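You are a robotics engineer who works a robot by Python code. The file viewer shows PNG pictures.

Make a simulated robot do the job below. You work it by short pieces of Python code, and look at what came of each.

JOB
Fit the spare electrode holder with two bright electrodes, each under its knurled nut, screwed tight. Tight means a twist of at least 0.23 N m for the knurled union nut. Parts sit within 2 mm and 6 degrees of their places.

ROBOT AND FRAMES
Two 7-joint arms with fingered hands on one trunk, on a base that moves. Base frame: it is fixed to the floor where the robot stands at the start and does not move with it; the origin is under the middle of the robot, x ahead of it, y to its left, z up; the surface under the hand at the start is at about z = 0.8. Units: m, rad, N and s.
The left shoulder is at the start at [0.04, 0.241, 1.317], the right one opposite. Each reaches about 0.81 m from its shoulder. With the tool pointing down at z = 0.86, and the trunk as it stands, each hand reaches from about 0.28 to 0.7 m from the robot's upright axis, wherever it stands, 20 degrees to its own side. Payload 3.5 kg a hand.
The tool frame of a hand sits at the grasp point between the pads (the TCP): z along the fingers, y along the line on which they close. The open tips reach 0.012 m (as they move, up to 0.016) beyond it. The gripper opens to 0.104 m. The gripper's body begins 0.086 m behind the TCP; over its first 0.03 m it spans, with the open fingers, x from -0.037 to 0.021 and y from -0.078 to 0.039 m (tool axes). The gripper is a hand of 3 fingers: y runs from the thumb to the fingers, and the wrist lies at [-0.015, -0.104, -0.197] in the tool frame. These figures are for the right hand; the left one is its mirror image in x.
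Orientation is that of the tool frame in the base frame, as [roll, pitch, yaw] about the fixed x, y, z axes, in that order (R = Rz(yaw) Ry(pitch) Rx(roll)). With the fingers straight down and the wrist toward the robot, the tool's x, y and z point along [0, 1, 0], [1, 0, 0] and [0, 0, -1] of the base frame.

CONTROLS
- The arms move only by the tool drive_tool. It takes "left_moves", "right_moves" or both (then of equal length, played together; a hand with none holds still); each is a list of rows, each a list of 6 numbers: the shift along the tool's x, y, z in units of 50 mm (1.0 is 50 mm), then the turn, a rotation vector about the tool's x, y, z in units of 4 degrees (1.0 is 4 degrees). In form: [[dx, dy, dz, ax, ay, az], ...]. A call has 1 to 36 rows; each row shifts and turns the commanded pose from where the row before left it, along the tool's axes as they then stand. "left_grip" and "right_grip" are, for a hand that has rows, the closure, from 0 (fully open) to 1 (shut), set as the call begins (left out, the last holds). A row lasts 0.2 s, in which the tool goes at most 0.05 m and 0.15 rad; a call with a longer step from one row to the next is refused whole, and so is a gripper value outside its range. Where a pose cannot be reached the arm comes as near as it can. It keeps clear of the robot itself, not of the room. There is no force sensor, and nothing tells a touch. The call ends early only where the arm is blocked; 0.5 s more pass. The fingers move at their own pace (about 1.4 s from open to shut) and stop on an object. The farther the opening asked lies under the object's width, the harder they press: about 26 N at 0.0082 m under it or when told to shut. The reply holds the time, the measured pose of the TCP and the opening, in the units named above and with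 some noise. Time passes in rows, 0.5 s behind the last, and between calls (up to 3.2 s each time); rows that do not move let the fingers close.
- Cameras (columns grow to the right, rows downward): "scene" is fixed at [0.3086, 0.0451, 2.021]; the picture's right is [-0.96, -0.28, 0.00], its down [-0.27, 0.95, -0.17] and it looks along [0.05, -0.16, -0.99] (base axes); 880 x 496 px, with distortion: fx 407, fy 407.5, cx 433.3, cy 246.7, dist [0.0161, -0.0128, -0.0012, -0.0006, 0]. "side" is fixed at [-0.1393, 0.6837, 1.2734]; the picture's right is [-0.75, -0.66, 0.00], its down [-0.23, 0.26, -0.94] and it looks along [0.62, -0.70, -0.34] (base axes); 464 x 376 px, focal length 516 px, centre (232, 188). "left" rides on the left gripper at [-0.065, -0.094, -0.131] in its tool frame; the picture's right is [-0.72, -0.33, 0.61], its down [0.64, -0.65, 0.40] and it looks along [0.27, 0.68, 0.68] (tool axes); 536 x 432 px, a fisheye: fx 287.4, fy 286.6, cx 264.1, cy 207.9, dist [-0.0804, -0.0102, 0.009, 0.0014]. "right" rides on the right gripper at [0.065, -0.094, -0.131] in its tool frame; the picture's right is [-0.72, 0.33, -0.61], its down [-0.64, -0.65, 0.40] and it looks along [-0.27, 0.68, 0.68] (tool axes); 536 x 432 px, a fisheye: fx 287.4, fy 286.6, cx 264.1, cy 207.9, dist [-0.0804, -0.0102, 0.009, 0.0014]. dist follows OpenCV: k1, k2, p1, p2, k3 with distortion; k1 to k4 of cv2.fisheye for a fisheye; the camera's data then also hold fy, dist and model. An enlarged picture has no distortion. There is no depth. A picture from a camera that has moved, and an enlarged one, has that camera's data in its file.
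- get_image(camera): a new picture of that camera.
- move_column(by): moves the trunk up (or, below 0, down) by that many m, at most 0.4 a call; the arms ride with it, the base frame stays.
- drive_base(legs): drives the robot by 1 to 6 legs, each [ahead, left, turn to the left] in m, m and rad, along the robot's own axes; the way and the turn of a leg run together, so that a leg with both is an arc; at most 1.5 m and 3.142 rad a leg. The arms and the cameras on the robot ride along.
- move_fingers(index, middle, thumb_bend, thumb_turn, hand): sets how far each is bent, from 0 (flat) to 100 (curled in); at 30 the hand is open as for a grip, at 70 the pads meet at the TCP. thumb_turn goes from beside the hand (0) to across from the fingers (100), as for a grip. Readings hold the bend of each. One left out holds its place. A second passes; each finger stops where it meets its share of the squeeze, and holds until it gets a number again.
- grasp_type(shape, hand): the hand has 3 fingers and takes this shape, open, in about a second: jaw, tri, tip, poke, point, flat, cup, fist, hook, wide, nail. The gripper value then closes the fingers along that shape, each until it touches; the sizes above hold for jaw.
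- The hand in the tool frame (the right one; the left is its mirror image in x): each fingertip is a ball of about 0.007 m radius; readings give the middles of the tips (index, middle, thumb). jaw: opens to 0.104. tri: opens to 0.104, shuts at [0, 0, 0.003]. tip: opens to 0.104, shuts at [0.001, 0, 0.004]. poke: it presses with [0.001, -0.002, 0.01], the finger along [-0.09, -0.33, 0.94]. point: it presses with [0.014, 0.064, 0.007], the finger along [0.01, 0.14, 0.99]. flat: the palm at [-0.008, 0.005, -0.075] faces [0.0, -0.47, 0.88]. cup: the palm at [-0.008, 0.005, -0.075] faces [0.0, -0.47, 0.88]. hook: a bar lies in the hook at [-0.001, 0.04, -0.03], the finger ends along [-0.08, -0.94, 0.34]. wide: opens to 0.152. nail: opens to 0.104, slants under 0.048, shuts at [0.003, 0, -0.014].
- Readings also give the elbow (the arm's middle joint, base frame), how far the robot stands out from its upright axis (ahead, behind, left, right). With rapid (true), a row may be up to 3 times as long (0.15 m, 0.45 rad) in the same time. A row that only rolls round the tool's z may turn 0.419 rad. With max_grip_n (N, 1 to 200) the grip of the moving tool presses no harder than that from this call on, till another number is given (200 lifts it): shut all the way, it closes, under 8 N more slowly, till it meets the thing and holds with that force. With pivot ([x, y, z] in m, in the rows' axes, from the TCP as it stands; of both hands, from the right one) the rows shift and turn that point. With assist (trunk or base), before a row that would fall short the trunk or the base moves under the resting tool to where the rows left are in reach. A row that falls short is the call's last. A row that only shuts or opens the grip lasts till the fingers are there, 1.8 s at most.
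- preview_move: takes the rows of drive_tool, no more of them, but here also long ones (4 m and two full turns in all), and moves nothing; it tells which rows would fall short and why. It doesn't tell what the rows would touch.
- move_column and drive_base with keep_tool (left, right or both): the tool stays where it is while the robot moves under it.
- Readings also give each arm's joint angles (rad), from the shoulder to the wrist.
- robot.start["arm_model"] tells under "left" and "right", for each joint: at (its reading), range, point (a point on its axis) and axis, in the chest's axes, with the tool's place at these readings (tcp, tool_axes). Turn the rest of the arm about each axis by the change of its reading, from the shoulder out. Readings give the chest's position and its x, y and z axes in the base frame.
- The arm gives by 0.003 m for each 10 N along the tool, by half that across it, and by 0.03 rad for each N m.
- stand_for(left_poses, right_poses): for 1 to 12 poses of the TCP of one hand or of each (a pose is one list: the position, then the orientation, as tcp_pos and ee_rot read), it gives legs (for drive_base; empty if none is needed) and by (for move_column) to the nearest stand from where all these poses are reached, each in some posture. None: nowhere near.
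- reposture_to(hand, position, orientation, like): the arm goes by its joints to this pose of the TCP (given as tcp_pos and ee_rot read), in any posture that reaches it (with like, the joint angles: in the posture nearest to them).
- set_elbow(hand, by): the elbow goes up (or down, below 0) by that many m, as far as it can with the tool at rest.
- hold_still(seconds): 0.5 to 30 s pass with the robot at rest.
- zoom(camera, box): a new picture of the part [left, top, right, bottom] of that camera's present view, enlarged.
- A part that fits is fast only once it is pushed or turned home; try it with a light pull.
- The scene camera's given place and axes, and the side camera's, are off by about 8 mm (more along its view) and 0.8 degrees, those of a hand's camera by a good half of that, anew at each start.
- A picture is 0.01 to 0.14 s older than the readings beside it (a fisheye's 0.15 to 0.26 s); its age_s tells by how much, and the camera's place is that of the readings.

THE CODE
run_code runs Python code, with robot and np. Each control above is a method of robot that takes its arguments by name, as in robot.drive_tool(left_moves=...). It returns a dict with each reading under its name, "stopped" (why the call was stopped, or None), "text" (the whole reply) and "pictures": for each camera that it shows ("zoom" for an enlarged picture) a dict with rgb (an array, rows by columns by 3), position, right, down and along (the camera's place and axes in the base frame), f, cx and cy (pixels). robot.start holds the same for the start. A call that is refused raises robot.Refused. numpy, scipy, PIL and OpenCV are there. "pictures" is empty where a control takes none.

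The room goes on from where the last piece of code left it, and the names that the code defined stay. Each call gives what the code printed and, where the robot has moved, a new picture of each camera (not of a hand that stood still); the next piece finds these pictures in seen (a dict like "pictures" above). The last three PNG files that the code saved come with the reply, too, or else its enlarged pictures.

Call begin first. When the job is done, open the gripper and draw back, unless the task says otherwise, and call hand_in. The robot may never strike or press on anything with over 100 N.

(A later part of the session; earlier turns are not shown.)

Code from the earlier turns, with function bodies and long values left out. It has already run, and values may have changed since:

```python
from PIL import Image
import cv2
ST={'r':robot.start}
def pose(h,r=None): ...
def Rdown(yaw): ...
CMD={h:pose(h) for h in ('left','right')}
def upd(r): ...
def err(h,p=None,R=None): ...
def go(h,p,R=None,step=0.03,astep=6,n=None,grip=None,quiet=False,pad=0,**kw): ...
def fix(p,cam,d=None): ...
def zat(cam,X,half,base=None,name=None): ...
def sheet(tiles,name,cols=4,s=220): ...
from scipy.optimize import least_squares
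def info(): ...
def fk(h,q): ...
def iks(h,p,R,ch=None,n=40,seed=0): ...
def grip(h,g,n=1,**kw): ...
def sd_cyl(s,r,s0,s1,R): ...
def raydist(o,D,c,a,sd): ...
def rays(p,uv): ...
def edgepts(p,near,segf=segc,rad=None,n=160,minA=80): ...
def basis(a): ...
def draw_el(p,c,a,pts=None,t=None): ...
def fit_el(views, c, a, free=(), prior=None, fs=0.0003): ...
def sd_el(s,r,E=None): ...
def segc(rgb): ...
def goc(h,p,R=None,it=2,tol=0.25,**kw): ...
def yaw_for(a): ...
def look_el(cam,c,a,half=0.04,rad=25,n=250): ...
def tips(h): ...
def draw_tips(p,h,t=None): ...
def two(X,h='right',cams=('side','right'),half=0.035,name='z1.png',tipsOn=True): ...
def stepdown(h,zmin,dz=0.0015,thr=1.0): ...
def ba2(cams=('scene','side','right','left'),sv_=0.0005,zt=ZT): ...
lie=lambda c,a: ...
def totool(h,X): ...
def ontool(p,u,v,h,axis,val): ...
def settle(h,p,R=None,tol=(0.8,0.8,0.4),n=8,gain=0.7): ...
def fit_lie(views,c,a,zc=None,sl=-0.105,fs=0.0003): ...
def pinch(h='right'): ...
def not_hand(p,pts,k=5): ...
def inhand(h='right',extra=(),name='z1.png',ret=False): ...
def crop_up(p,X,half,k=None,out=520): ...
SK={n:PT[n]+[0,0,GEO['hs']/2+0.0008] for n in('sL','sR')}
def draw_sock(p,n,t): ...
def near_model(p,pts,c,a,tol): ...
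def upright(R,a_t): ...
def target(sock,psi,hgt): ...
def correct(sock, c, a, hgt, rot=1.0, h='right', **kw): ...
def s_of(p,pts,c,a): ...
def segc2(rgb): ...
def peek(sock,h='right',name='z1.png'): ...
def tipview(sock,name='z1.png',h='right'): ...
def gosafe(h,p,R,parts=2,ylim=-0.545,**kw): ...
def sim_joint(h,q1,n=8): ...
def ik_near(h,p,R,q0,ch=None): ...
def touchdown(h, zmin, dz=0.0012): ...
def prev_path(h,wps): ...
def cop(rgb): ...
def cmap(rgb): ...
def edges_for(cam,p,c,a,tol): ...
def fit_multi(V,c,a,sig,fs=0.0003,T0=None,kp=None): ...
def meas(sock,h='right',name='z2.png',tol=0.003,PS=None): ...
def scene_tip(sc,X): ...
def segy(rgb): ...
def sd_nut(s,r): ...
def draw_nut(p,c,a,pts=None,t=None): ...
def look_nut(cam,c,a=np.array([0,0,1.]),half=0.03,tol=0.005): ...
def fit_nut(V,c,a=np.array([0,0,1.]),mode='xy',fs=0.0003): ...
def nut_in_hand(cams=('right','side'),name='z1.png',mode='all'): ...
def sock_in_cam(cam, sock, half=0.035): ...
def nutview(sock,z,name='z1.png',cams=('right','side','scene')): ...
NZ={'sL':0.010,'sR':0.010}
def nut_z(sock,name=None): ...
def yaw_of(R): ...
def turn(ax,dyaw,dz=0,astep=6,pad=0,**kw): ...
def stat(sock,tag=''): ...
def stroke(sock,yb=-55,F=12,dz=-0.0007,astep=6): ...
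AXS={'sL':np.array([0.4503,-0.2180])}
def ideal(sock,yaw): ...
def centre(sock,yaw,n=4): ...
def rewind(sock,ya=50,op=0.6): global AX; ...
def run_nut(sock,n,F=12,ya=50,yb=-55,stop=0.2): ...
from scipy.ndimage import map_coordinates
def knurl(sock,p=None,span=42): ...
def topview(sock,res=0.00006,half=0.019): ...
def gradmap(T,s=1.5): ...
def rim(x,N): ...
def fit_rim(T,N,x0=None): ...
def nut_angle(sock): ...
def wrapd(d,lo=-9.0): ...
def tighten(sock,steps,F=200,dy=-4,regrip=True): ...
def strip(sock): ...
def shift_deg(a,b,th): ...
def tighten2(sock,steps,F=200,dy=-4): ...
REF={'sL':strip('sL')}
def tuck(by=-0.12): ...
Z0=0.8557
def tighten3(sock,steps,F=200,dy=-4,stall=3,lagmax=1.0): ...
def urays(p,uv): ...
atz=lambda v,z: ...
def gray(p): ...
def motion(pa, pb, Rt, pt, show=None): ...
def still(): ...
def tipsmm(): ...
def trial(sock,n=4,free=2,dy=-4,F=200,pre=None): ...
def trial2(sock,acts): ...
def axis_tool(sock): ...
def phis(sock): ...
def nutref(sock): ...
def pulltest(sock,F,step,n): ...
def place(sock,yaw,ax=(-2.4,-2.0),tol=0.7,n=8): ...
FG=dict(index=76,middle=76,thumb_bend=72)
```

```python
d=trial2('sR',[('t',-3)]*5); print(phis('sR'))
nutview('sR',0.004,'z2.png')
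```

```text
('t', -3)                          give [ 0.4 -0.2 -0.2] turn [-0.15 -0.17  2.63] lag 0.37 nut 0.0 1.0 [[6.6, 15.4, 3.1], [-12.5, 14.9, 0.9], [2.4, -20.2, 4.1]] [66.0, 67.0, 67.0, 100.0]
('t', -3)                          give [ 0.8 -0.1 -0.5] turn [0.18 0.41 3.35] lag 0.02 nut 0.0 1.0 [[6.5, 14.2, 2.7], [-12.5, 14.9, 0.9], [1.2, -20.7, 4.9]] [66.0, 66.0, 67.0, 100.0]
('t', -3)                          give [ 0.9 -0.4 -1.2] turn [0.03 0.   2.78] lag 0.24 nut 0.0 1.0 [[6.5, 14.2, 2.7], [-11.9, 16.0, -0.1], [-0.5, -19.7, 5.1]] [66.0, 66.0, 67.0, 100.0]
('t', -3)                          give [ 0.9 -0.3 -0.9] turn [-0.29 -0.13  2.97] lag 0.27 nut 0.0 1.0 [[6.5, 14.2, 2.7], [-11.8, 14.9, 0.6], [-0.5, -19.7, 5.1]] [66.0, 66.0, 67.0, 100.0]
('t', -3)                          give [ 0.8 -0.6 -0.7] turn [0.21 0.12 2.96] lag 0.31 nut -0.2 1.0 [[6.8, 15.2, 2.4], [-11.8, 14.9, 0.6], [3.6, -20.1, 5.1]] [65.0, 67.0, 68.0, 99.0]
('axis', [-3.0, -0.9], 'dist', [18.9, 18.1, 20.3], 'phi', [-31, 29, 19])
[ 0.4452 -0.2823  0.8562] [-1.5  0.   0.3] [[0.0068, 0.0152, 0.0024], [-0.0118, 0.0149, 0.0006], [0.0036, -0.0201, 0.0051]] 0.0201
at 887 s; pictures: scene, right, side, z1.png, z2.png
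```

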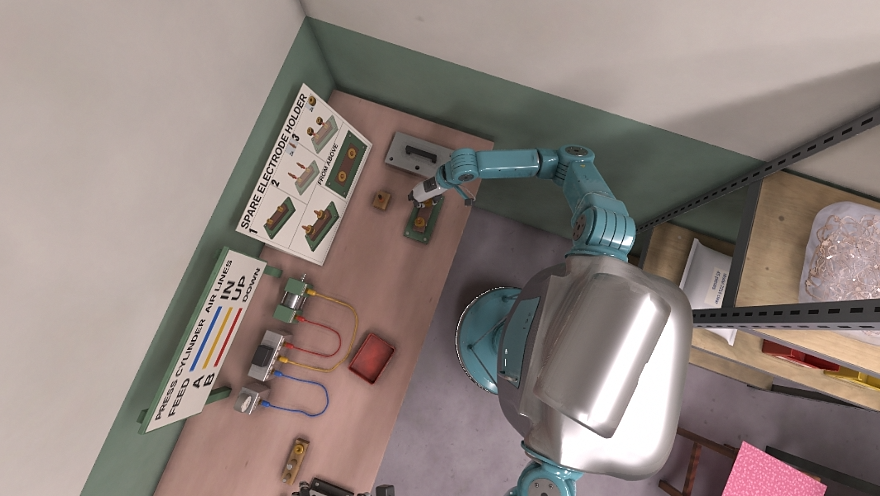

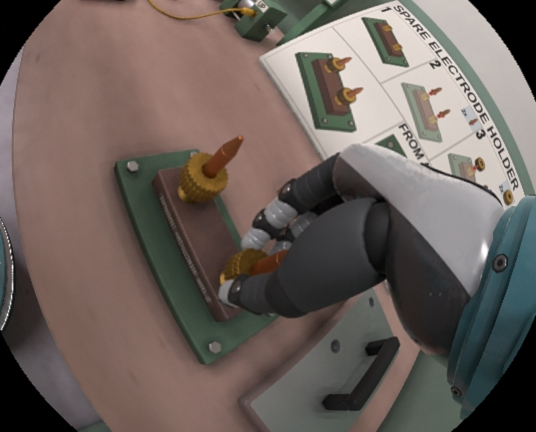

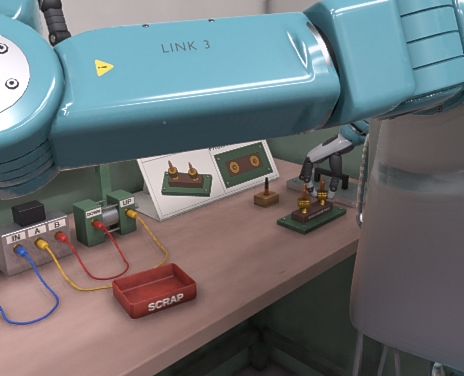

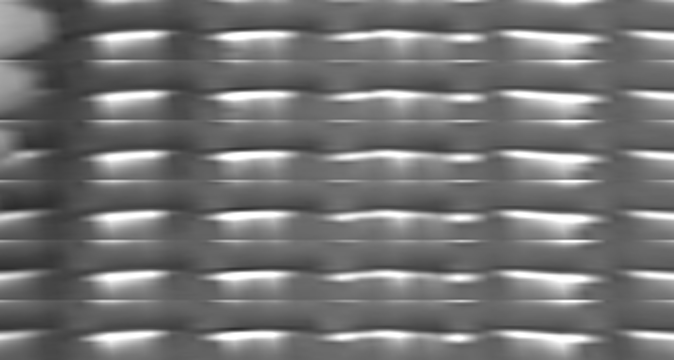

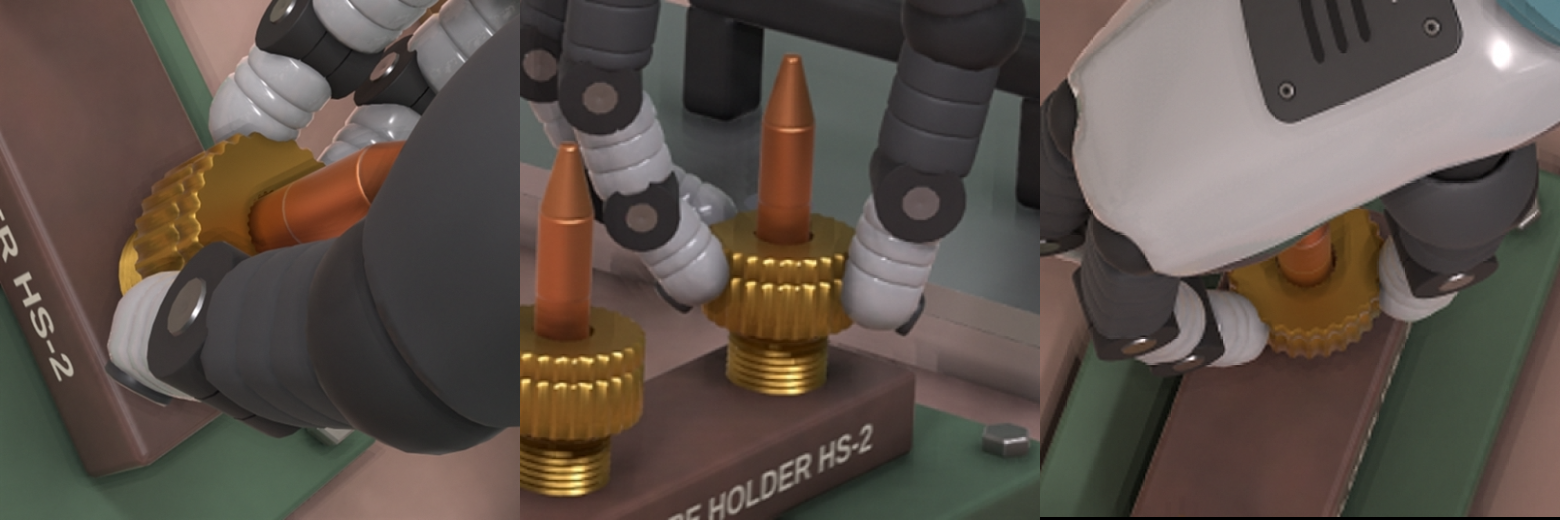

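```python
d=trial2('sR',[('t',-3)]*3+[('f',dict(index=56,middle=56,thumb_bend=55))]); print(phis('sR')); CMD['right']=pose('right')
print(nutref('sR'),nutref('sL'),nut_z('sR'))
```

```text
('t', -3)                          give [ 1.   0.3 -0.3] turn [-0.    0.13  2.74] lag 0.26 nut 0.0 0.97 [[6.6, 14.2, 2.8], [-11.8, 14.9, 0.6], [8.9, -17.4, 5.1]] [66.0, 67.0, 68.0, 97.0]
('t', -3)                          give [ 3.4 -0.   0.2] turn [-0.43 -0.1   3.59] lag -0.33 nut 0.6 0.99 [[6.6, 14.2, 2.8], [-12.0, 17.0, 0.3], [4.6, -16.5, 4.5]] [66.0, 65.0, 69.0, 99.0]
('t', -3)                          give [ 4.  -0.5 -0.7] turn [0.17 0.26 3.02] lag -0.35 nut 0.6 1.0 [[6.6, 14.2, 2.8], [-12.0, 17.0, 0.3], [4.1, -16.6, 4.4]] [66.0, 65.0, 69.0, 100.0]
('f', {'index': 56, 'middle': 56,  give [ 0.9 -0.6 -0. ] turn [-0.02 -0.2   0.02] lag -0.36 nut 0.6 0.94 [[6.1, 25.9, 3.8], [-11.2, 25.3, 4.0], [2.5, -27.9, 3.8]] [56.0, 56.0, 56.0, 99.0]
('axis', [-2.3, -1.2], 'dist', [28.4, 27.9, 27.1], 'phi', [-17, 18, 10])
[-0.21, 1.0] [0.0, 1.0] 0.18
at 893 s; pictures: scene, right, side, z1.png
```

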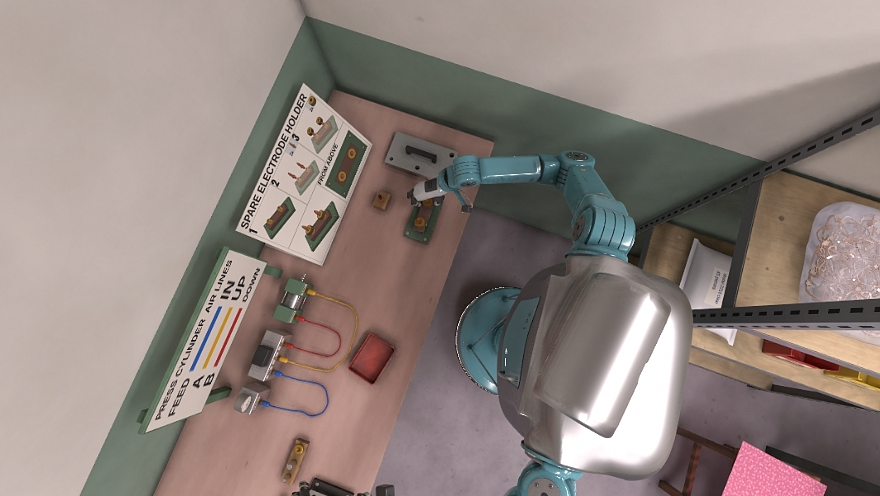

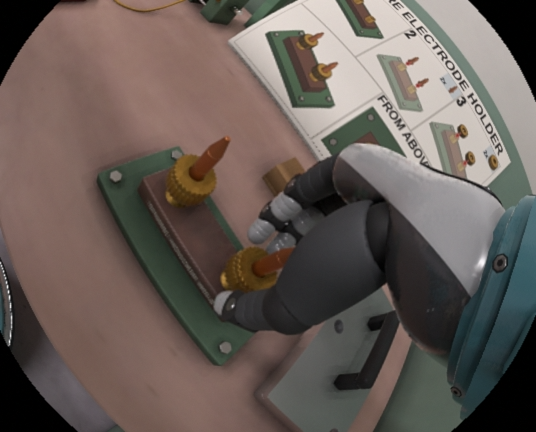

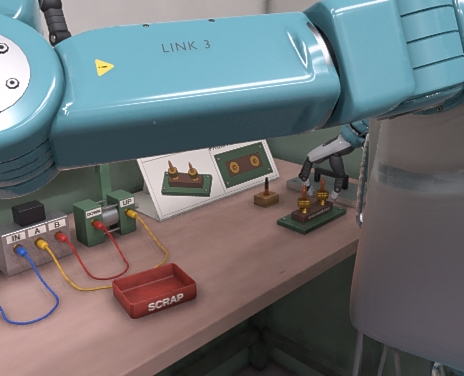

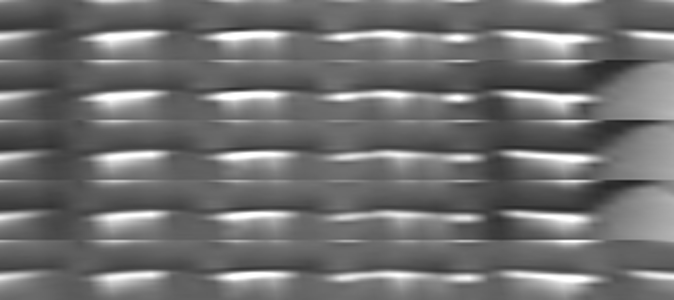

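```python
def shift_deg(a,b,th,lo=-6.5,hi=5.5):
    d=th[1]-th[0]; ks=np.arange(int(lo/d),int(hi/d)+1); m=45; cs=[np.corrcoef(a[m:-m],np.roll(b,-k)[m:-m])[0,1] for k in ks]; i=int(np.argmax(cs)); return ks[i]*d,cs[i]
upd(robot.drive_tool(right_moves=[[0.]*6],right_grip=0.6)); print(ST['r']['right_shape'],tipsmm())
place('sR',14,ax=(0.7,-2.0)); print(phis('sR'))
d=trial2('sR',[('g',1.0)]+[('t',3)]*6); ANG={'sR':d-0.2,'sL':0}; print(phis('sR'),ANG)
```

```text
tri [[9.4, 27.1, 4.6], [-9.3, 28.9, 3.7], [1.3, -28.8, 2.7]]
placed [ 1.6 -0.6  0.8] [-0.2  0.2  0.2] 7
('axis', [-0.7, -1.9], 'dist', [31.8, 32.0, 27.0], 'phi', [-18, 16, 4])
('g', 1.0)                         give [-0.8 -0.  -0.2] turn [ 0.05  0.06 -0.02] lag 0.02 nut 0.0 1.0 [[10.1, 14.9, 3.6], [-10.1, 13.2, 2.6], [0.1, -19.0, 1.8]] [64.0, 66.0, 59.0, 100.0]
('t', 3)                           give [-2.1  0.2 -0.5] turn [-0.02 -0.23 -2.38] lag -0.6 nut 0.4 1.0 [[10.1, 14.9, 3.6], [-8.4, 12.5, 2.9], [1.2, -19.5, 2.5]] [64.0, 66.0, 60.0, 100.0]
('t', 3)                           give [-2.7  0.5 -0.2] turn [-0.1  -0.01 -3.18] lag -0.42 nut 0.9 0.99 [[10.1, 14.9, 3.6], [-9.3, 13.1, 3.0], [1.2, -19.5, 2.5]] [64.0, 66.0, 59.0, 100.0]
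('t', 3)                           give [-1.9  0.4 -0.7] turn [ 0.02 -0.02 -2.76] lag -0.66 nut 0.9 1.0 [[8.8, 15.6, 4.7], [-10.1, 12.2, 3.8], [1.2, -19.5, 2.5]] [63.0, 67.0, 60.0, 100.0]
('t', 3)                           give [-2.8  0.6 -0.5] turn [-0.3  -0.15 -3.24] lag -0.42 nut 6.2 0.89 [[9.3, 14.3, 4.8], [-8.7, 13.0, 4.2], [-0.7, -18.6, 2.2]] [63.0, 66.0, 59.0, 100.0]
('t', 3)                           give [-2.8  0.9 -0.6] turn [-0.02  0.18 -3.13] lag -0.29 nut 10.9 0.95 [[9.3, 14.3, 4.8], [-8.7, 13.0, 4.2], [-0.7, -18.6, 2.2]] [63.0, 66.0, 59.0, 100.0]
('t', 3)                           give [-2.6  1.1 -0.6] turn [-0.12 -0.14 -2.69] lag -0.6 nut 15.0 0.96 [[9.3, 14.3, 4.8], [-8.7, 13.0, 4.2], [-1.8, -19.6, 1.4]] [64.0, 66.0, 59.0, 100.0]
('axis', [1.4, -1.9], 'dist', [18.1, 18.0, 17.9], 'phi', [-26, 34, -10]) {'sR': np.float64(14.799999999999574), 'sL': 0}
at 914 s; pictures: scene, right, side, z1.png
```

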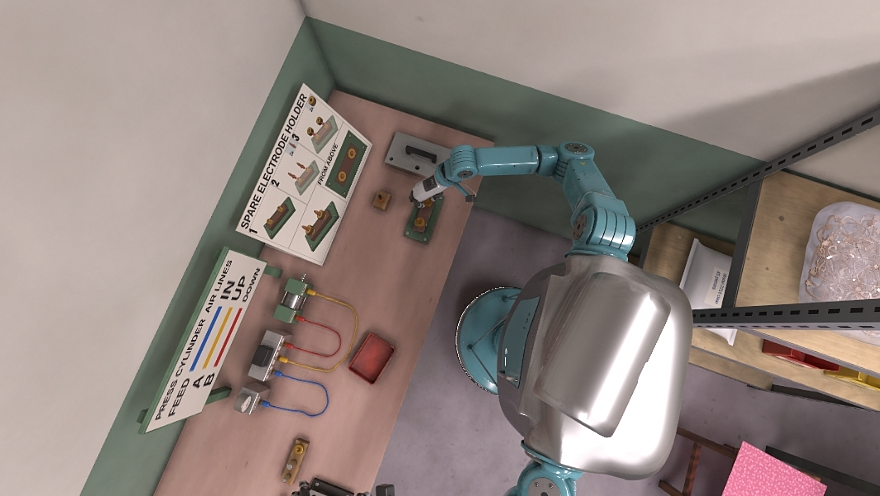

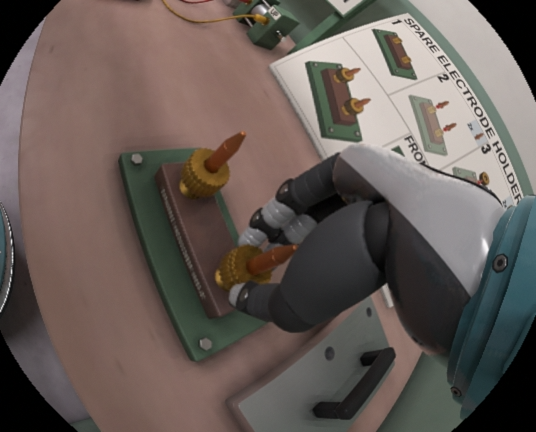

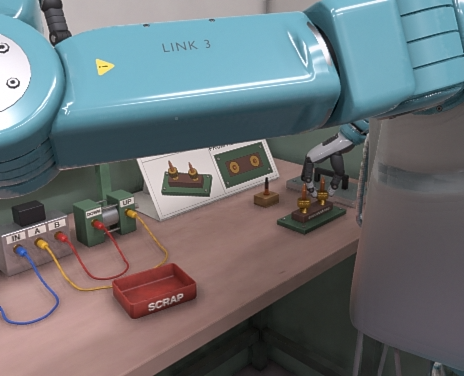

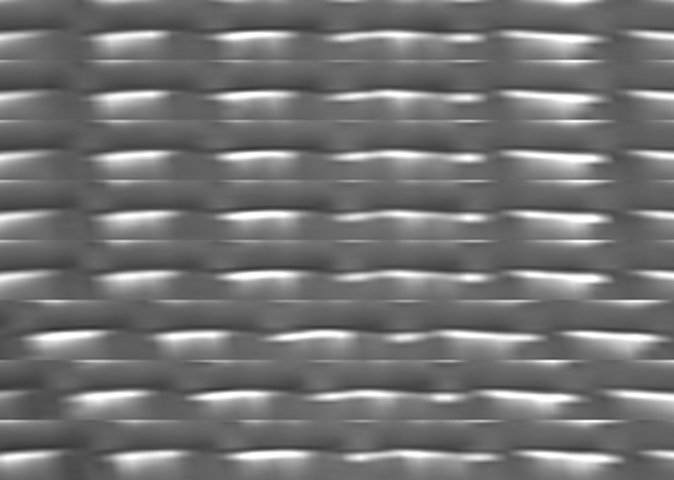

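```python
d=trial2('sR',[('g',0.62)]); ANG['sR']+=d; CMD['right']=pose('right')
upd(robot.move_fingers(index=56,middle=56,thumb_bend=55,thumb_turn=97.5,hand='right')); print(tipsmm())
place('sR',45); print(phis('sR'),ANG,nutref('sR'))
d=trial2('sR',[('f',FG)]+[('t',-3)]*8); ANG['sR']+=d; print(phis('sR'),ANG)
```

```text
('g', 0.62)                        give [ 1.9 -0.4  0.6] turn [ 0.41  0.16 -0.59] lag 0.59 nut -0.4 0.99 [[9.5, 26.4, 4.2], [-9.0, 26.6, 4.5], [-1.6, -28.6, 3.2]] [55.0, 55.0, 55.0, 100.0]
[[5.8, 25.2, 3.3], [-11.6, 25.2, 4.8], [3.5, -28.2, 3.6]]
placed [ 0.3  0.5 -0.5] [0.1 0.1 0.1] 3
('axis', [-2.5, -2.6], 'dist', [29.0, 29.2, 26.4], 'phi', [-17, 18, 13]) {'sR': np.float64(14.371428571428158), 'sL': 0} [1.07, 0.99]
('f', {'index': 76, 'middle': 76,  give [ 2.1  0.8 -0.8] turn [ 0.32  0.3  -0.13] lag 0.13 nut 0.0 0.87 [[6.9, 10.7, 0.9], [-10.9, 13.9, 0.8], [0.2, -20.9, 5.4]] [70.0, 67.0, 69.0, 100.0]
('t', -3)                          give [ 2.4  0.3 -0.7] turn [-0.16 -0.04  2.81] lag 0.32 nut -0.2 0.99 [[6.9, 10.7, 0.9], [-10.9, 13.9, 0.8], [-1.6, -20.6, 5.2]] [70.0, 67.0, 69.0, 100.0]
('t', -3)                          give [ 2.6  0.4 -1. ] turn [-0.17  0.09  3.16] lag 0.16 nut -0.2 0.99 [[6.8, 10.7, 0.5], [-10.9, 13.9, 0.8], [-2.5, -21.1, 5.4]] [70.0, 67.0, 70.0, 100.0]
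('t', -3)                          give [ 2.9  0.1 -1. ] turn [ 0.3  -0.25  2.98] lag 0.18 nut -0.2 0.97 [[6.8, 10.7, 0.5], [-11.9, 14.5, 1.8], [-2.5, -21.0, 4.2]] [70.0, 67.0, 70.0, 100.0]
('t', -3)                          give [ 3.  -0.4 -1.5] turn [-0.16  0.15  2.77] lag 0.41 nut -0.2 0.98 [[6.8, 10.7, 0.5], [-11.9, 14.5, 1.8], [-4.1, -21.0, 5.1]] [70.0, 66.0, 70.0, 100.0]
('t', -3)                          give [ 3.2 -0.3 -0.8] turn [0.02 0.21 3.21] lag 0.21 nut -0.2 0.99 [[6.8, 10.7, 0.5], [-11.9, 14.5, 1.8], [-5.4, -20.9, 4.9]] [71.0, 66.0, 70.0, 100.0]
('t', -3)                          give [ 3.6 -0.  -0.9] turn [-0.26  0.16  2.67] lag 0.53 nut -4.5 0.95 [[7.0, 10.1, 0.7], [-11.4, 13.3, 1.2], [4.0, -19.1, 5.4]] [71.0, 67.0, 70.0, 99.0]
('t', -3)                          give [ 6.2  8.1 -2.3] turn [-0.89  0.27  3.38] lag 0.15 nut 0.9 0.33 [[5.1, -1.7, -4.3], [-10.3, 9.4, -2.2], [4.1, -13.2, 3.0]] [75.0, 71.0, 67.0, 100.0]
STOP None
('axis', [-13.8, -8.6], 'dist', [20.1, 18.3, 18.5], 'phi', [-70, -11, 76]) {'sR': np.float64(15.22857142857099), 'sL': 0}
at 933 s; pictures: scene, right, left, side, z1.png
```

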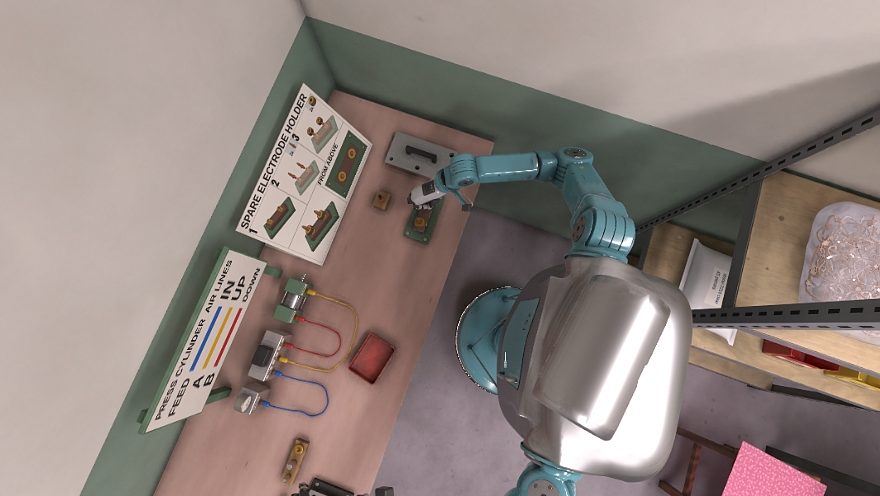

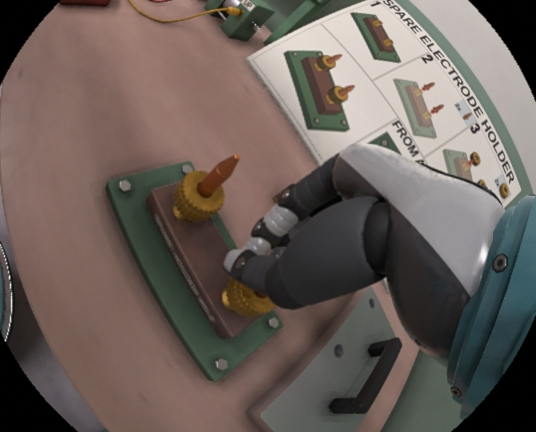

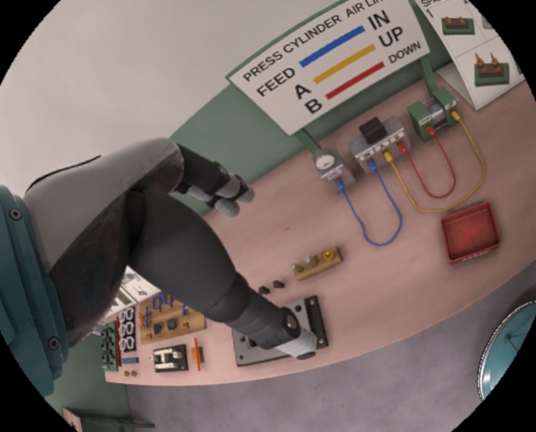

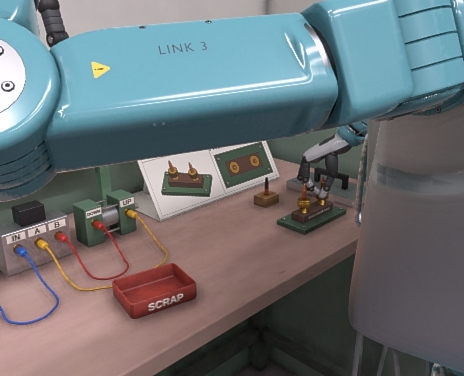

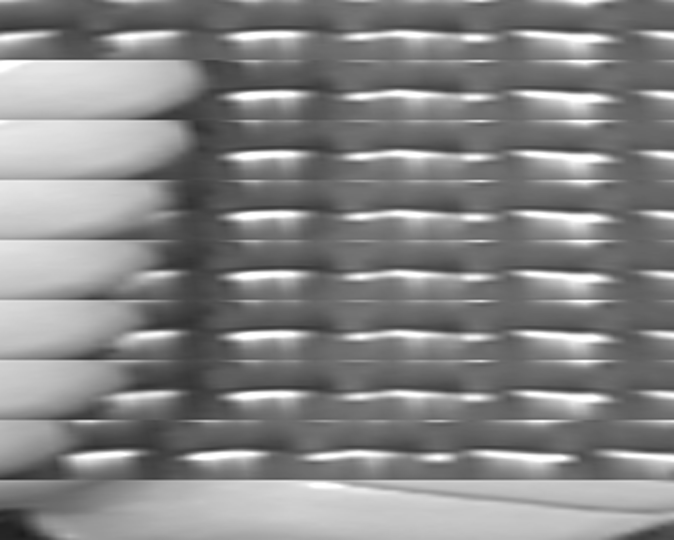

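```python
info()
upd(robot.move_fingers(index=55,middle=55,thumb_bend=54,thumb_turn=100,hand='right')); upd(robot.hold_still(seconds=0.6)); CMD['right']=pose('right')
info(); print(tipsmm(),phis('sR')); print(nutref('sR'),nutref('sL'),nut_z('sR'))
nutview('sR',0.008,'z2.png')
```

```text
base [-0.0084, 0.0363, 0.003] out [0.512, 0.24, 0.586, 0.531] chest [0.0293, 0.0385, 1.2397] [0.1021 0.0026 0.9948] travel [-0.333, 0.421]
left [0.4115, 0.4006, 1.2207] [-3.132, 0.004, 1.74] elbow [0.1924, 0.5407, 1.2124] q [1.319, 1.115, -0.4, 2.098, 1.262, -2.018, 0.808]
right [0.448, -0.2693, 0.8602] [3.126, -0.018, 1.994] elbow [0.0916, -0.4191, 1.0326] q [0.182, 0.822, -0.22, 1.92, 0.862, -1.063, -0.016]
base [-0.0083, 0.0361, 0.003] out [0.52, 0.24, 0.583, 0.536] chest [0.0302, 0.034, 1.2387] [0.1024 0.     0.9947] travel [-0.333, 0.421]
left [0.4141, 0.3964, 1.2221] [-3.132, 0.002, 1.74] elbow [0.1928, 0.5389, 1.2115] q [1.319, 1.115, -0.4, 2.098, 1.262, -2.018, 0.808]
right [0.448, -0.281, 0.8583] [3.137, -0.002, 1.991] elbow [0.0964, -0.4235, 1.0348] q [0.175, 0.836, -0.211, 1.909, 0.862, -1.063, -0.03]
[[6.7, 26.0, 3.9], [-11.6, 28.0, 3.6], [0.4, -28.8, 3.2]] ('axis', [-3.1, -3.8], 'dist', [31.4, 32.9, 25.2], 'phi', [-18, 15, 8])
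[1.07, 0.99] [0.0, 1.0] 0.29
[ 0.448  -0.281   0.8583] [0. 0. 0.] [[0.0067, 0.026, 0.0039], [-0.0116, 0.028, 0.0036], [0.0004, -0.0288, 0.0032]] 0.0414
at 935 s; pictures: scene, right, left, side, z2.png
```

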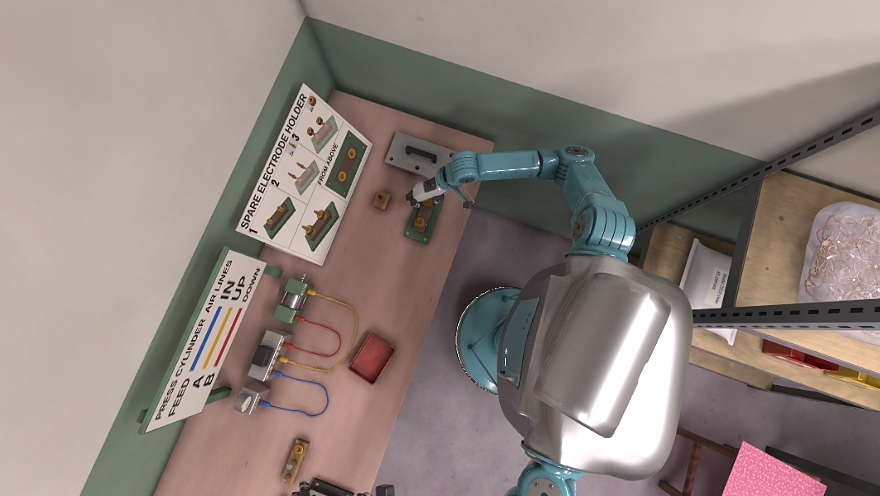

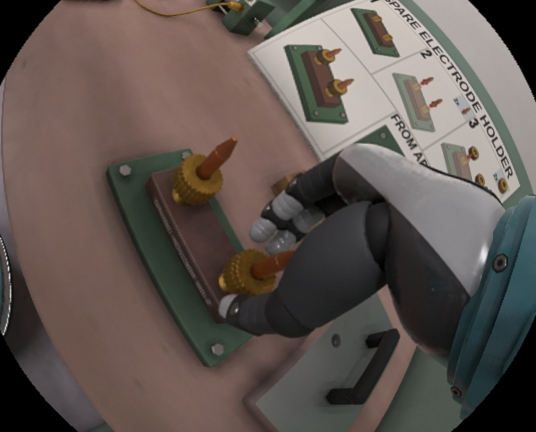

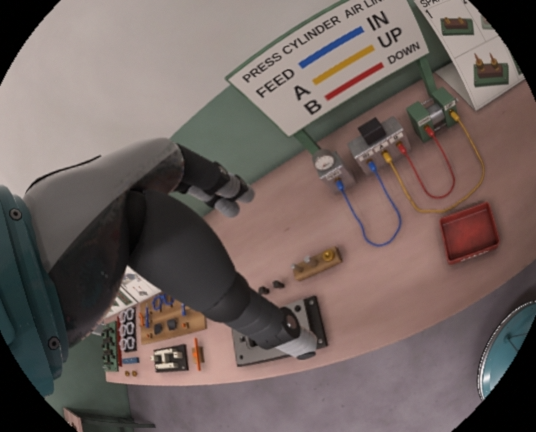

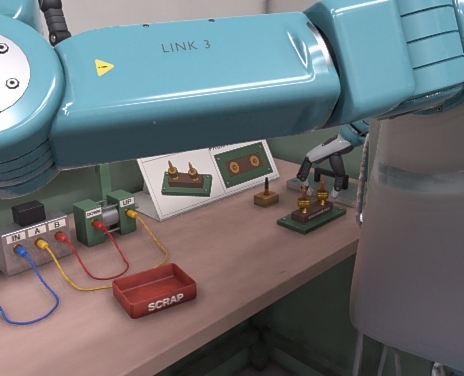

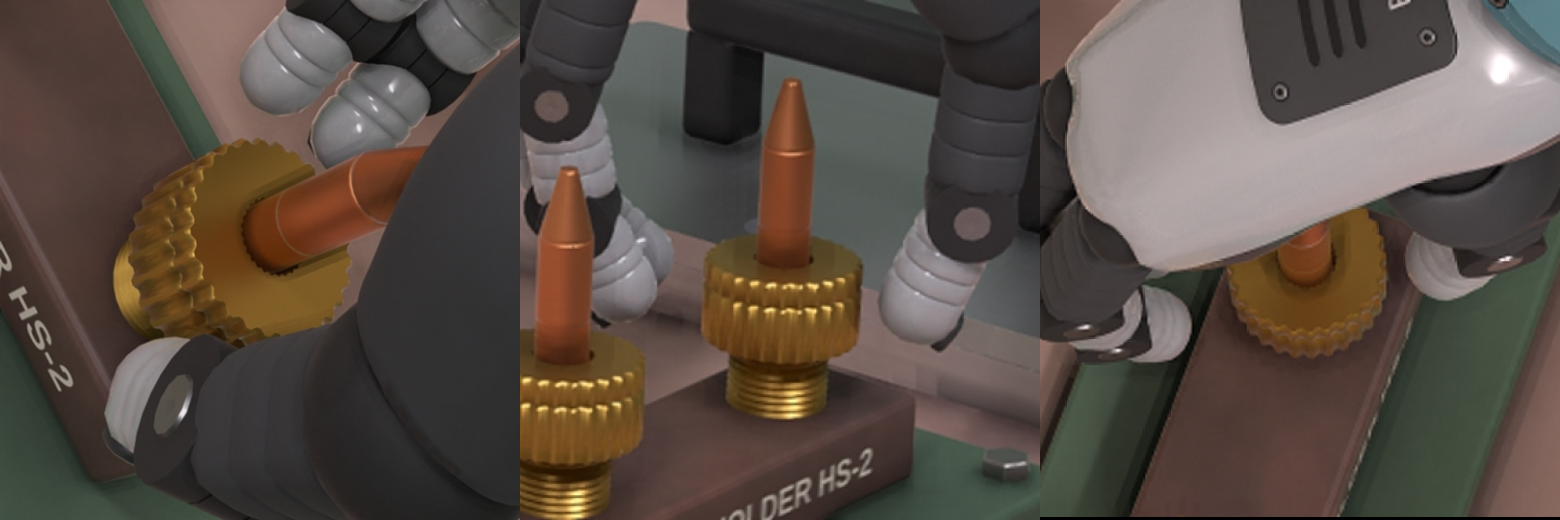

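```python
def nut_dz(sock,n=3):
    keep=NZ[sock]; NZ[sock]=REFZ[sock]; out=[]
    for i in range(n):
        th,M=knurl(sock,span=36); M0=REF[sock][2]
        a=M0[:,30:-30].mean(1); b=M[:,30:-30].mean(1); ii=np.arange(4,50)
        def f(x): return map_coordinates(b,[ii+x[0]],order=3)*x[1]-a[ii]
        out.append(-least_squares(f,[0,1]).x[0]*0.25)
    NZ[sock]=keep; return np.round(out,3)
REFZ={'sR':0.0002,'sL':0.00015}
print(nut_dz('sR'),nut_dz('sL'),[nut_z('sR') for i in range(4)],[nut_z('sL') for i in range(3)])
th,s,M=strip('sR'); ac=[np.corrcoef(s[45:-145],np.roll(s,-k)[45:-145])[0,1] for k in range(45,80)]; print('period',(45+np.argmax(ac))*(th[1]-th[0]))
```

```text
[0.129 0.129 0.129] [-0.002 -0.003 -0.002] [np.float64(0.27), np.float64(0.26), np.float64(0.25), np.float64(0.26)] [np.float64(0.16), np.float64(0.14), np.float64(0.14)]
period 13.285714285713908
at 935 s; pictures: 2262_zoom.png, 2264_zoom.png, 2266_zoom.png
```

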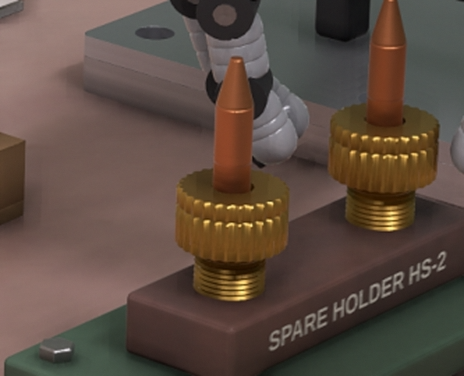

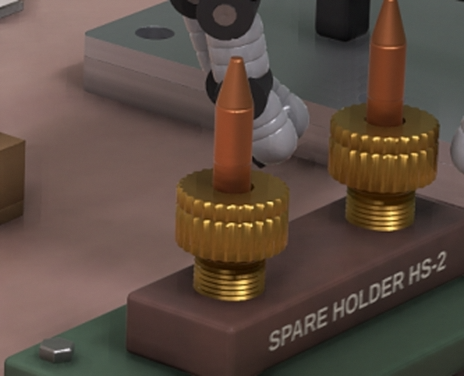

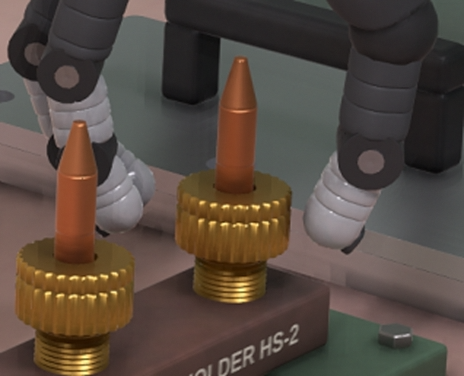

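```python
ANG['sR']=27.6
upd(robot.drive_tool(right_moves=[[0.]*6],right_grip=0.6)); print(ST['r']['right_shape'],tipsmm())
place('sR',46,ax=(-0.7,-2.0)); print(phis('sR'))
d=tighten3('sR',11,F=200,stall=4,lagmax=1.3); ANG['sR']+=d; print(ANG,phis('sR'))
```

```text
tri [[7.6, 28.6, 4.4], [-10.1, 26.6, 4.1], [0.4, -28.8, 3.2]]
placed [ 0.3  0.1 -0.2] [ 0.1 -0.1 -0. ] 6
('axis', [-0.5, -2.3], 'dist', [32.0, 30.4, 26.5], 'phi', [-18, 18, 2])
gripped 0.0194 [[9.4, 14.6, 4.4], [-8.0, 16.1, 2.7], [1.2, -17.9, 2.7]]
hand -4.0 nut -0.4 corr 0.82 err [-0.1  0.4  0.2] [0.01 0.16 0.05] w 0.0185 [[10.5, 14.1, 3.0], [-8.0, 16.1, 2.7], [0.4, -18.0, 2.5]]
hand -7.7 nut -1.9 corr 0.98 err [-1.2 -0.3 -0.6] [-0.06  0.26  0.32] w 0.0176 [[8.6, 13.7, 2.8], [-7.9, 16.7, 3.2], [-1.4, -17.7, 3.1]]
hand -12.1 nut -6.6 corr 0.96 err [-1.  -0.4 -0.5] [-0.22 -0.08 -0.15] w 0.0174 [[10.2, 14.1, 4.3], [-7.9, 16.7, 3.2], [-1.4, -17.7, 3.1]]
hand -16.0 nut -10.3 corr 0.98 err [-1.  -0.5 -0.5] [-0.09  0.16 -0.04] w 0.0174 [[10.2, 14.1, 4.3], [-7.9, 16.7, 3.2], [-1.4, -17.7, 3.1]]
hand -19.8 nut -15.6 corr 0.94 err [-0.6  0.7 -0.9] [-0.13  0.27  0.18] w 0.0174 [[10.2, 14.1, 4.3], [-7.9, 16.7, 3.2], [0.6, -17.9, 3.3]]
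hand -23.8 nut -19.3 corr 0.97 err [-0.7  0.9 -1. ] [0.09 0.23 0.22] w 0.0174 [[10.2, 14.1, 4.3], [-7.9, 16.7, 3.2], [0.6, -17.9, 3.3]]
hand -27.9 nut -23.1 corr 0.97 err [-0.7  1.  -1. ] [0.03 0.26 0.1 ] w 0.0168 [[10.2, 14.1, 4.3], [-7.9, 16.7, 3.2], [0.6, -17.9, 3.3]]
hand -31.9 nut -26.4 corr 0.96 err [-0.7  1.1 -0.9] [0.08 0.39 0.14] w 0.0168 [[10.2, 14.1, 4.3], [-7.9, 16.7, 3.2], [0.6, -17.9, 3.3]]
hand -35.7 nut -30.4 corr 0.95 err [-0.7  1.  -0.9] [-0.22  0.26  0.3 ] w 0.0167 [[10.2, 14.1, 4.3], [-7.9, 16.7, 3.2], [0.6, -17.9, 3.3]]
hand -39.7 nut -34.7 corr 0.96 err [-0.6  1.1 -1. ] [-0.25  0.16  0.29] w 0.0167 [[10.2, 14.1, 4.3], [-8.6, 15.7, 2.3], [-0.5, -19.1, 2.8]]
hand -43.5 nut -37.5 corr 0.98 err [-0.7  1.3 -1. ] [-0.01  0.18  0.46] w 0.0167 [[9.3, 13.5, 4.7], [-8.1, 16.3, 2.9], [-0.5, -19.1, 2.8]]
{'sR': np.float64(-9.899999999998933), 'sL': 0} ('axis', [-2.3, -0.7], 'dist', [18.3, 18.0, 18.5], 'phi', [-39, 19, 6])
at 951 s; pictures: scene, right, side, z1.png
```

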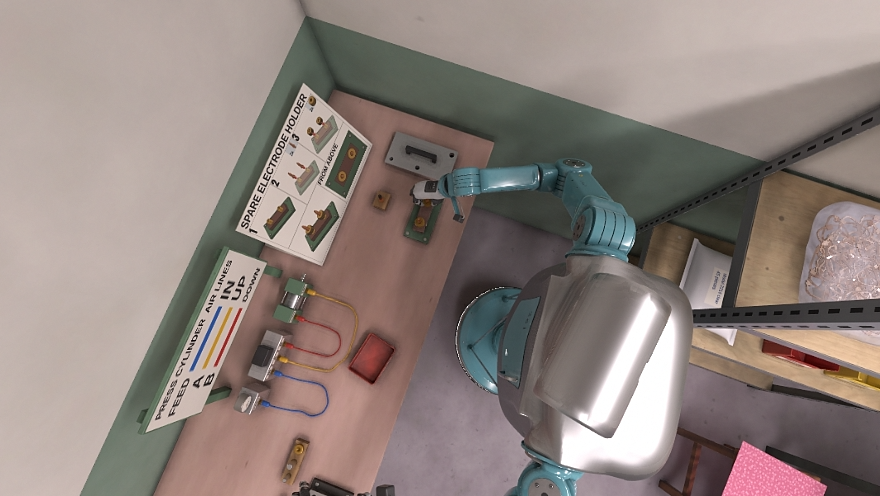

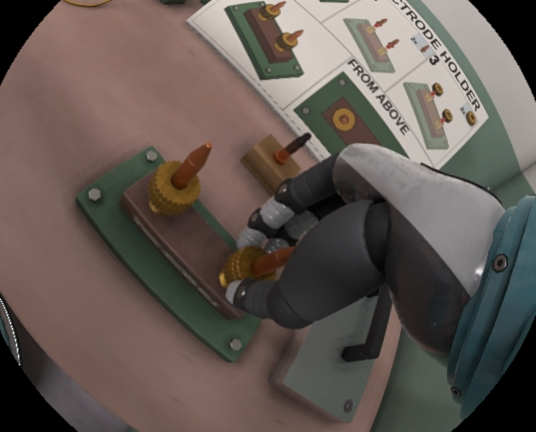

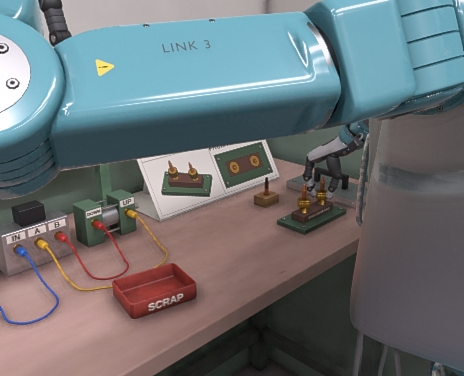

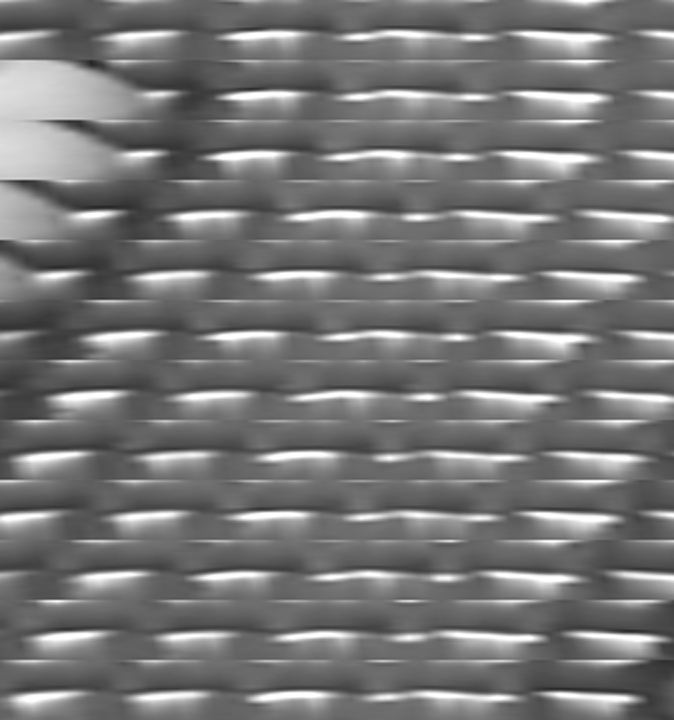

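```python
print(nut_dz('sR',1),nut_z('sR'))
def strip2(sock):
    th,M=knurl(sock,span=60); s=M[12:30].mean(0); return th-th.mean(),s-cv2.GaussianBlur(s[None],(0,0),18)[0],M
def shift2(a,b,th,yaw,lo=-7,hi=3):
    d=th[1]-th[0]; w=(th>max(-45,yaw-68))&(th<min(42,yaw+16)); ks=np.arange(int(lo/d),int(hi/d)+1)
    cs=[np.corrcoef(a[w],np.roll(b,-k)[w])[0,1] for k in ks]; i=int(np.argmax(cs)); return ks[i]*d,cs[i]
def goon(sock,steps,dy=-4,stall=2):
    th,s0,M0=strip2(sock); Ms=[M0]; tot=0; ns=0; y0=yaw_of(pose('right')[1])
    for i in range(steps):
        r=turn(AXS[sock],dy,dz=dy/360*0.0015,pad=1); y=yaw_of(pose('right')[1]); th,s,M=strip2(sock); d,cc=shift2(s0,s,th,y); tot+=d; s0=s; Ms.append(M); e=err('right')
        print('yaw',round(y,1),'hand',round(y-y0,1),'nut',round(tot,1),'corr',round(cc,2),'err',e[0].round(1),e[1].round(2),'w',r['right_width'],tipsmm())
        ns=ns+1 if abs(d)<1.2 else 0
        if r['stopped'] or np.linalg.norm(e[0])>4.5 or ns>=stall: break
    Image.fromarray(cv2.resize(np.uint8(np.clip(np.vstack([m[:30] for m in Ms])/2.2,0,255)),None,fx=3,fy=2,interpolation=cv2.INTER_CUBIC)).save('z1.png')
    return tot
d=goon('sR',8); ANG['sR']+=d; print(ANG,phis('sR'))
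```

```text
[0.072] 0.14
yaw -1.6 hand -4.1 nut -3.2 corr 0.97 err [-0.   0.4  0.4] [0.13 0.35 0.39] w 0.0171 [[9.3, 13.5, 4.7], [-8.1, 16.3, 2.9], [-0.5, -19.1, 2.8]]
yaw -5.9 hand -8.4 nut -7.5 corr 0.96 err [0.1 0.4 0.3] [0.03 0.3  0.09] w 0.0171 [[9.9, 12.5, 2.8], [-7.9, 16.4, 2.7], [1.3, -19.7, 3.5]]
yaw -9.7 hand -12.1 nut -11.1 corr 0.98 err [0.1 0.5 0.5] [-0.15  0.14  0.37] w 0.0171 [[9.9, 12.5, 2.8], [-8.0, 17.1, 3.0], [1.3, -19.7, 3.5]]
yaw -13.5 hand -15.9 nut -13.9 corr 0.99 err [0.2 0.6 0.4] [-0.11  0.03  0.58] w 0.017 [[9.9, 12.5, 2.8], [-8.0, 17.1, 3.0], [1.3, -19.7, 3.5]]
yaw -17.5 hand -19.9 nut -16.1 corr 0.98 err [0.1 0.8 0.5] [ 0.11 -0.03  0.57] w 0.0169 [[9.9, 12.5, 2.8], [-8.0, 17.1, 3.0], [1.3, -19.7, 3.5]]
yaw -21.6 hand -24.0 nut -18.2 corr 0.98 err [-0.1  1.   0.5] [-0.02 -0.05  0.45] w 0.0169 [[9.9, 12.5, 2.8], [-8.0, 17.1, 3.0], [0.1, -17.7, 2.6]]
yaw -25.6 hand -28.0 nut -20.7 corr 0.98 err [0.  1.1 0.6] [-0.26  0.12  0.44] w 0.0169 [[9.9, 12.5, 2.8], [-8.0, 17.1, 3.0], [0.1, -17.7, 2.6]]
yaw -29.6 hand -32.0 nut -22.9 corr 0.98 err [-0.3  1.3  0.5] [-0.06  0.24  0.43] w 0.0171 [[9.9, 12.8, 3.8], [-9.0, 17.4, 2.4], [-0.5, -18.4, 3.1]]
{'sR': np.float64(-32.75714285714205), 'sL': 0} ('axis', [-1.9, -0.4], 'dist', [17.7, 19.1, 18.1], 'phi', [-42, 22, 5])
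at 956 s; pictures: scene, right, side, z1.png
```

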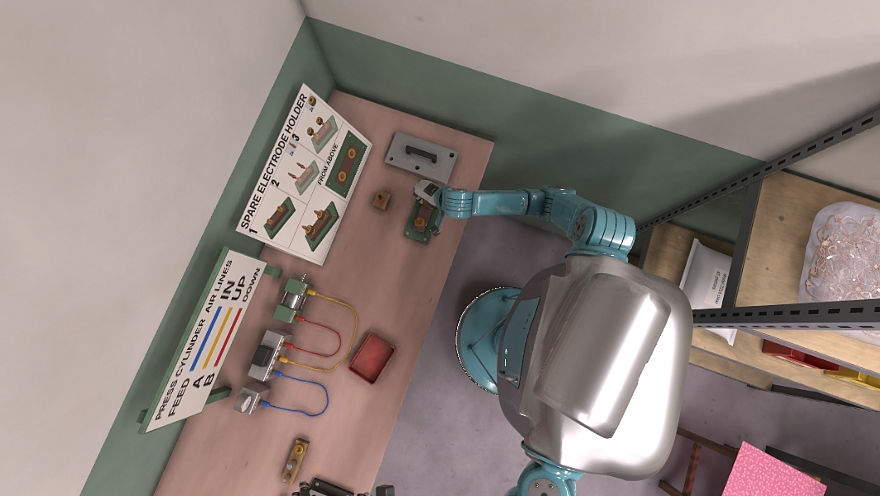

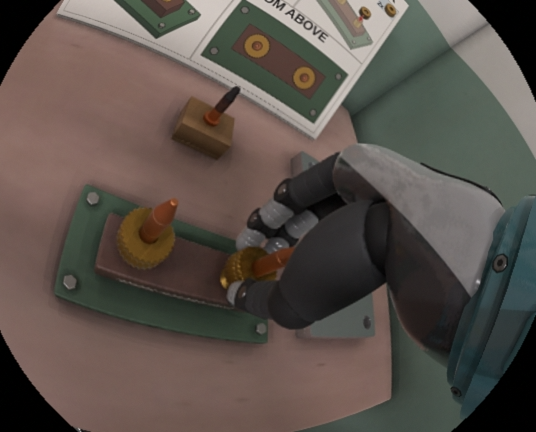

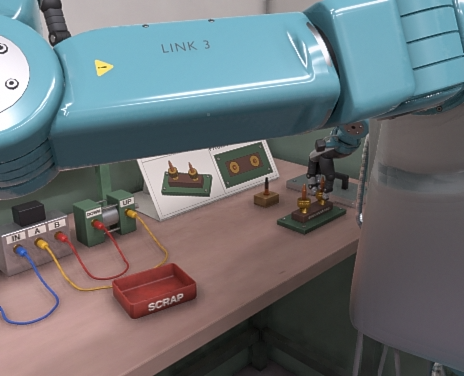

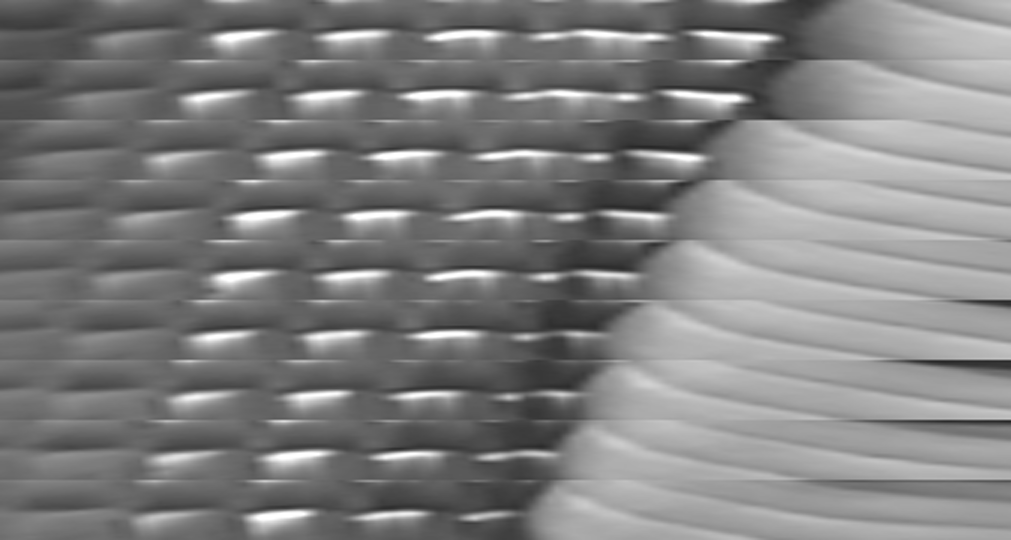

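```python
def shift2(a,b,th,yaw,lo=-7,hi=3):
    d=th[1]-th[0]; w=(th>max(-52,yaw-68))&(th<min(42,yaw+20)); ks=np.arange(int(lo/d),int(hi/d)+1)
    cs=[np.corrcoef(a[w],np.roll(b,-k)[w])[0,1] for k in ks]; i=int(np.argmax(cs)); return ks[i]*d,cs[i]
go('right',CMD['right'][0]-CMD['right'][1][:,1]*0.003,pad=1); print(tipsmm())
d=goon('sR',4); ANG['sR']+=d; print(ANG,phis('sR'))
nutview('sR',0.004,'z2.png')
```

```text
right at [ 0.4467 -0.2837  0.8566] err mm [1.9 0.  0.4] deg [-0.1  0.   0.4] w 0.017 t 956.3
[[9.9, 12.8, 3.8], [-9.0, 17.4, 2.4], [-0.4, -17.9, 2.0]]
yaw -33.6 hand -4.0 nut -2.1 corr 0.97 err [ 0.6 -0.3  0.2] [-0.32 -0.27  0.47] w 0.0164 [[11.6, 13.7, 4.0], [-7.8, 17.6, 3.0], [-0.1, -17.9, 3.3]]
yaw -37.6 hand -8.0 nut -4.6 corr 0.98 err [0.6 0.1 0.2] [-0.39 -0.13  0.46] w 0.0165 [[11.6, 13.7, 4.0], [-8.6, 17.7, 2.9], [-0.1, -17.0, 2.7]]
yaw -41.2 hand -11.6 nut -10.4 corr 0.9 err [0.6 2.5 0.2] [-0.23 -0.26  0.85] w 0.0179 [[10.2, 14.1, 3.7], [-11.0, 17.1, 3.3], [1.0, -18.1, 1.7]]
yaw -45.9 hand -16.3 nut -12.5 corr 0.96 err [ 6.  -0.2 -1. ] [-0.37 -0.44  0.16] w 0.0145 [[8.4, 9.9, 4.1], [-9.8, 13.9, 2.7], [14.6, 5.1, -5.2]]
{'sR': np.float64(-45.25714285714219), 'sL': 0} ('axis', [-5.1, -2.6], 'dist', [18.4, 17.2, 21.2], 'phi', [-47, 16, 111])
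[ 0.4513 -0.2837  0.8551] [ 6.  -0.2 -1. ] [[0.0084, 0.0099, 0.0041], [-0.0098, 0.0139, 0.0027], [0.0146, 0.0051, -0.0052]] 0.0145
at 959 s; pictures: scene, right, side, z1.png, z2.png
```

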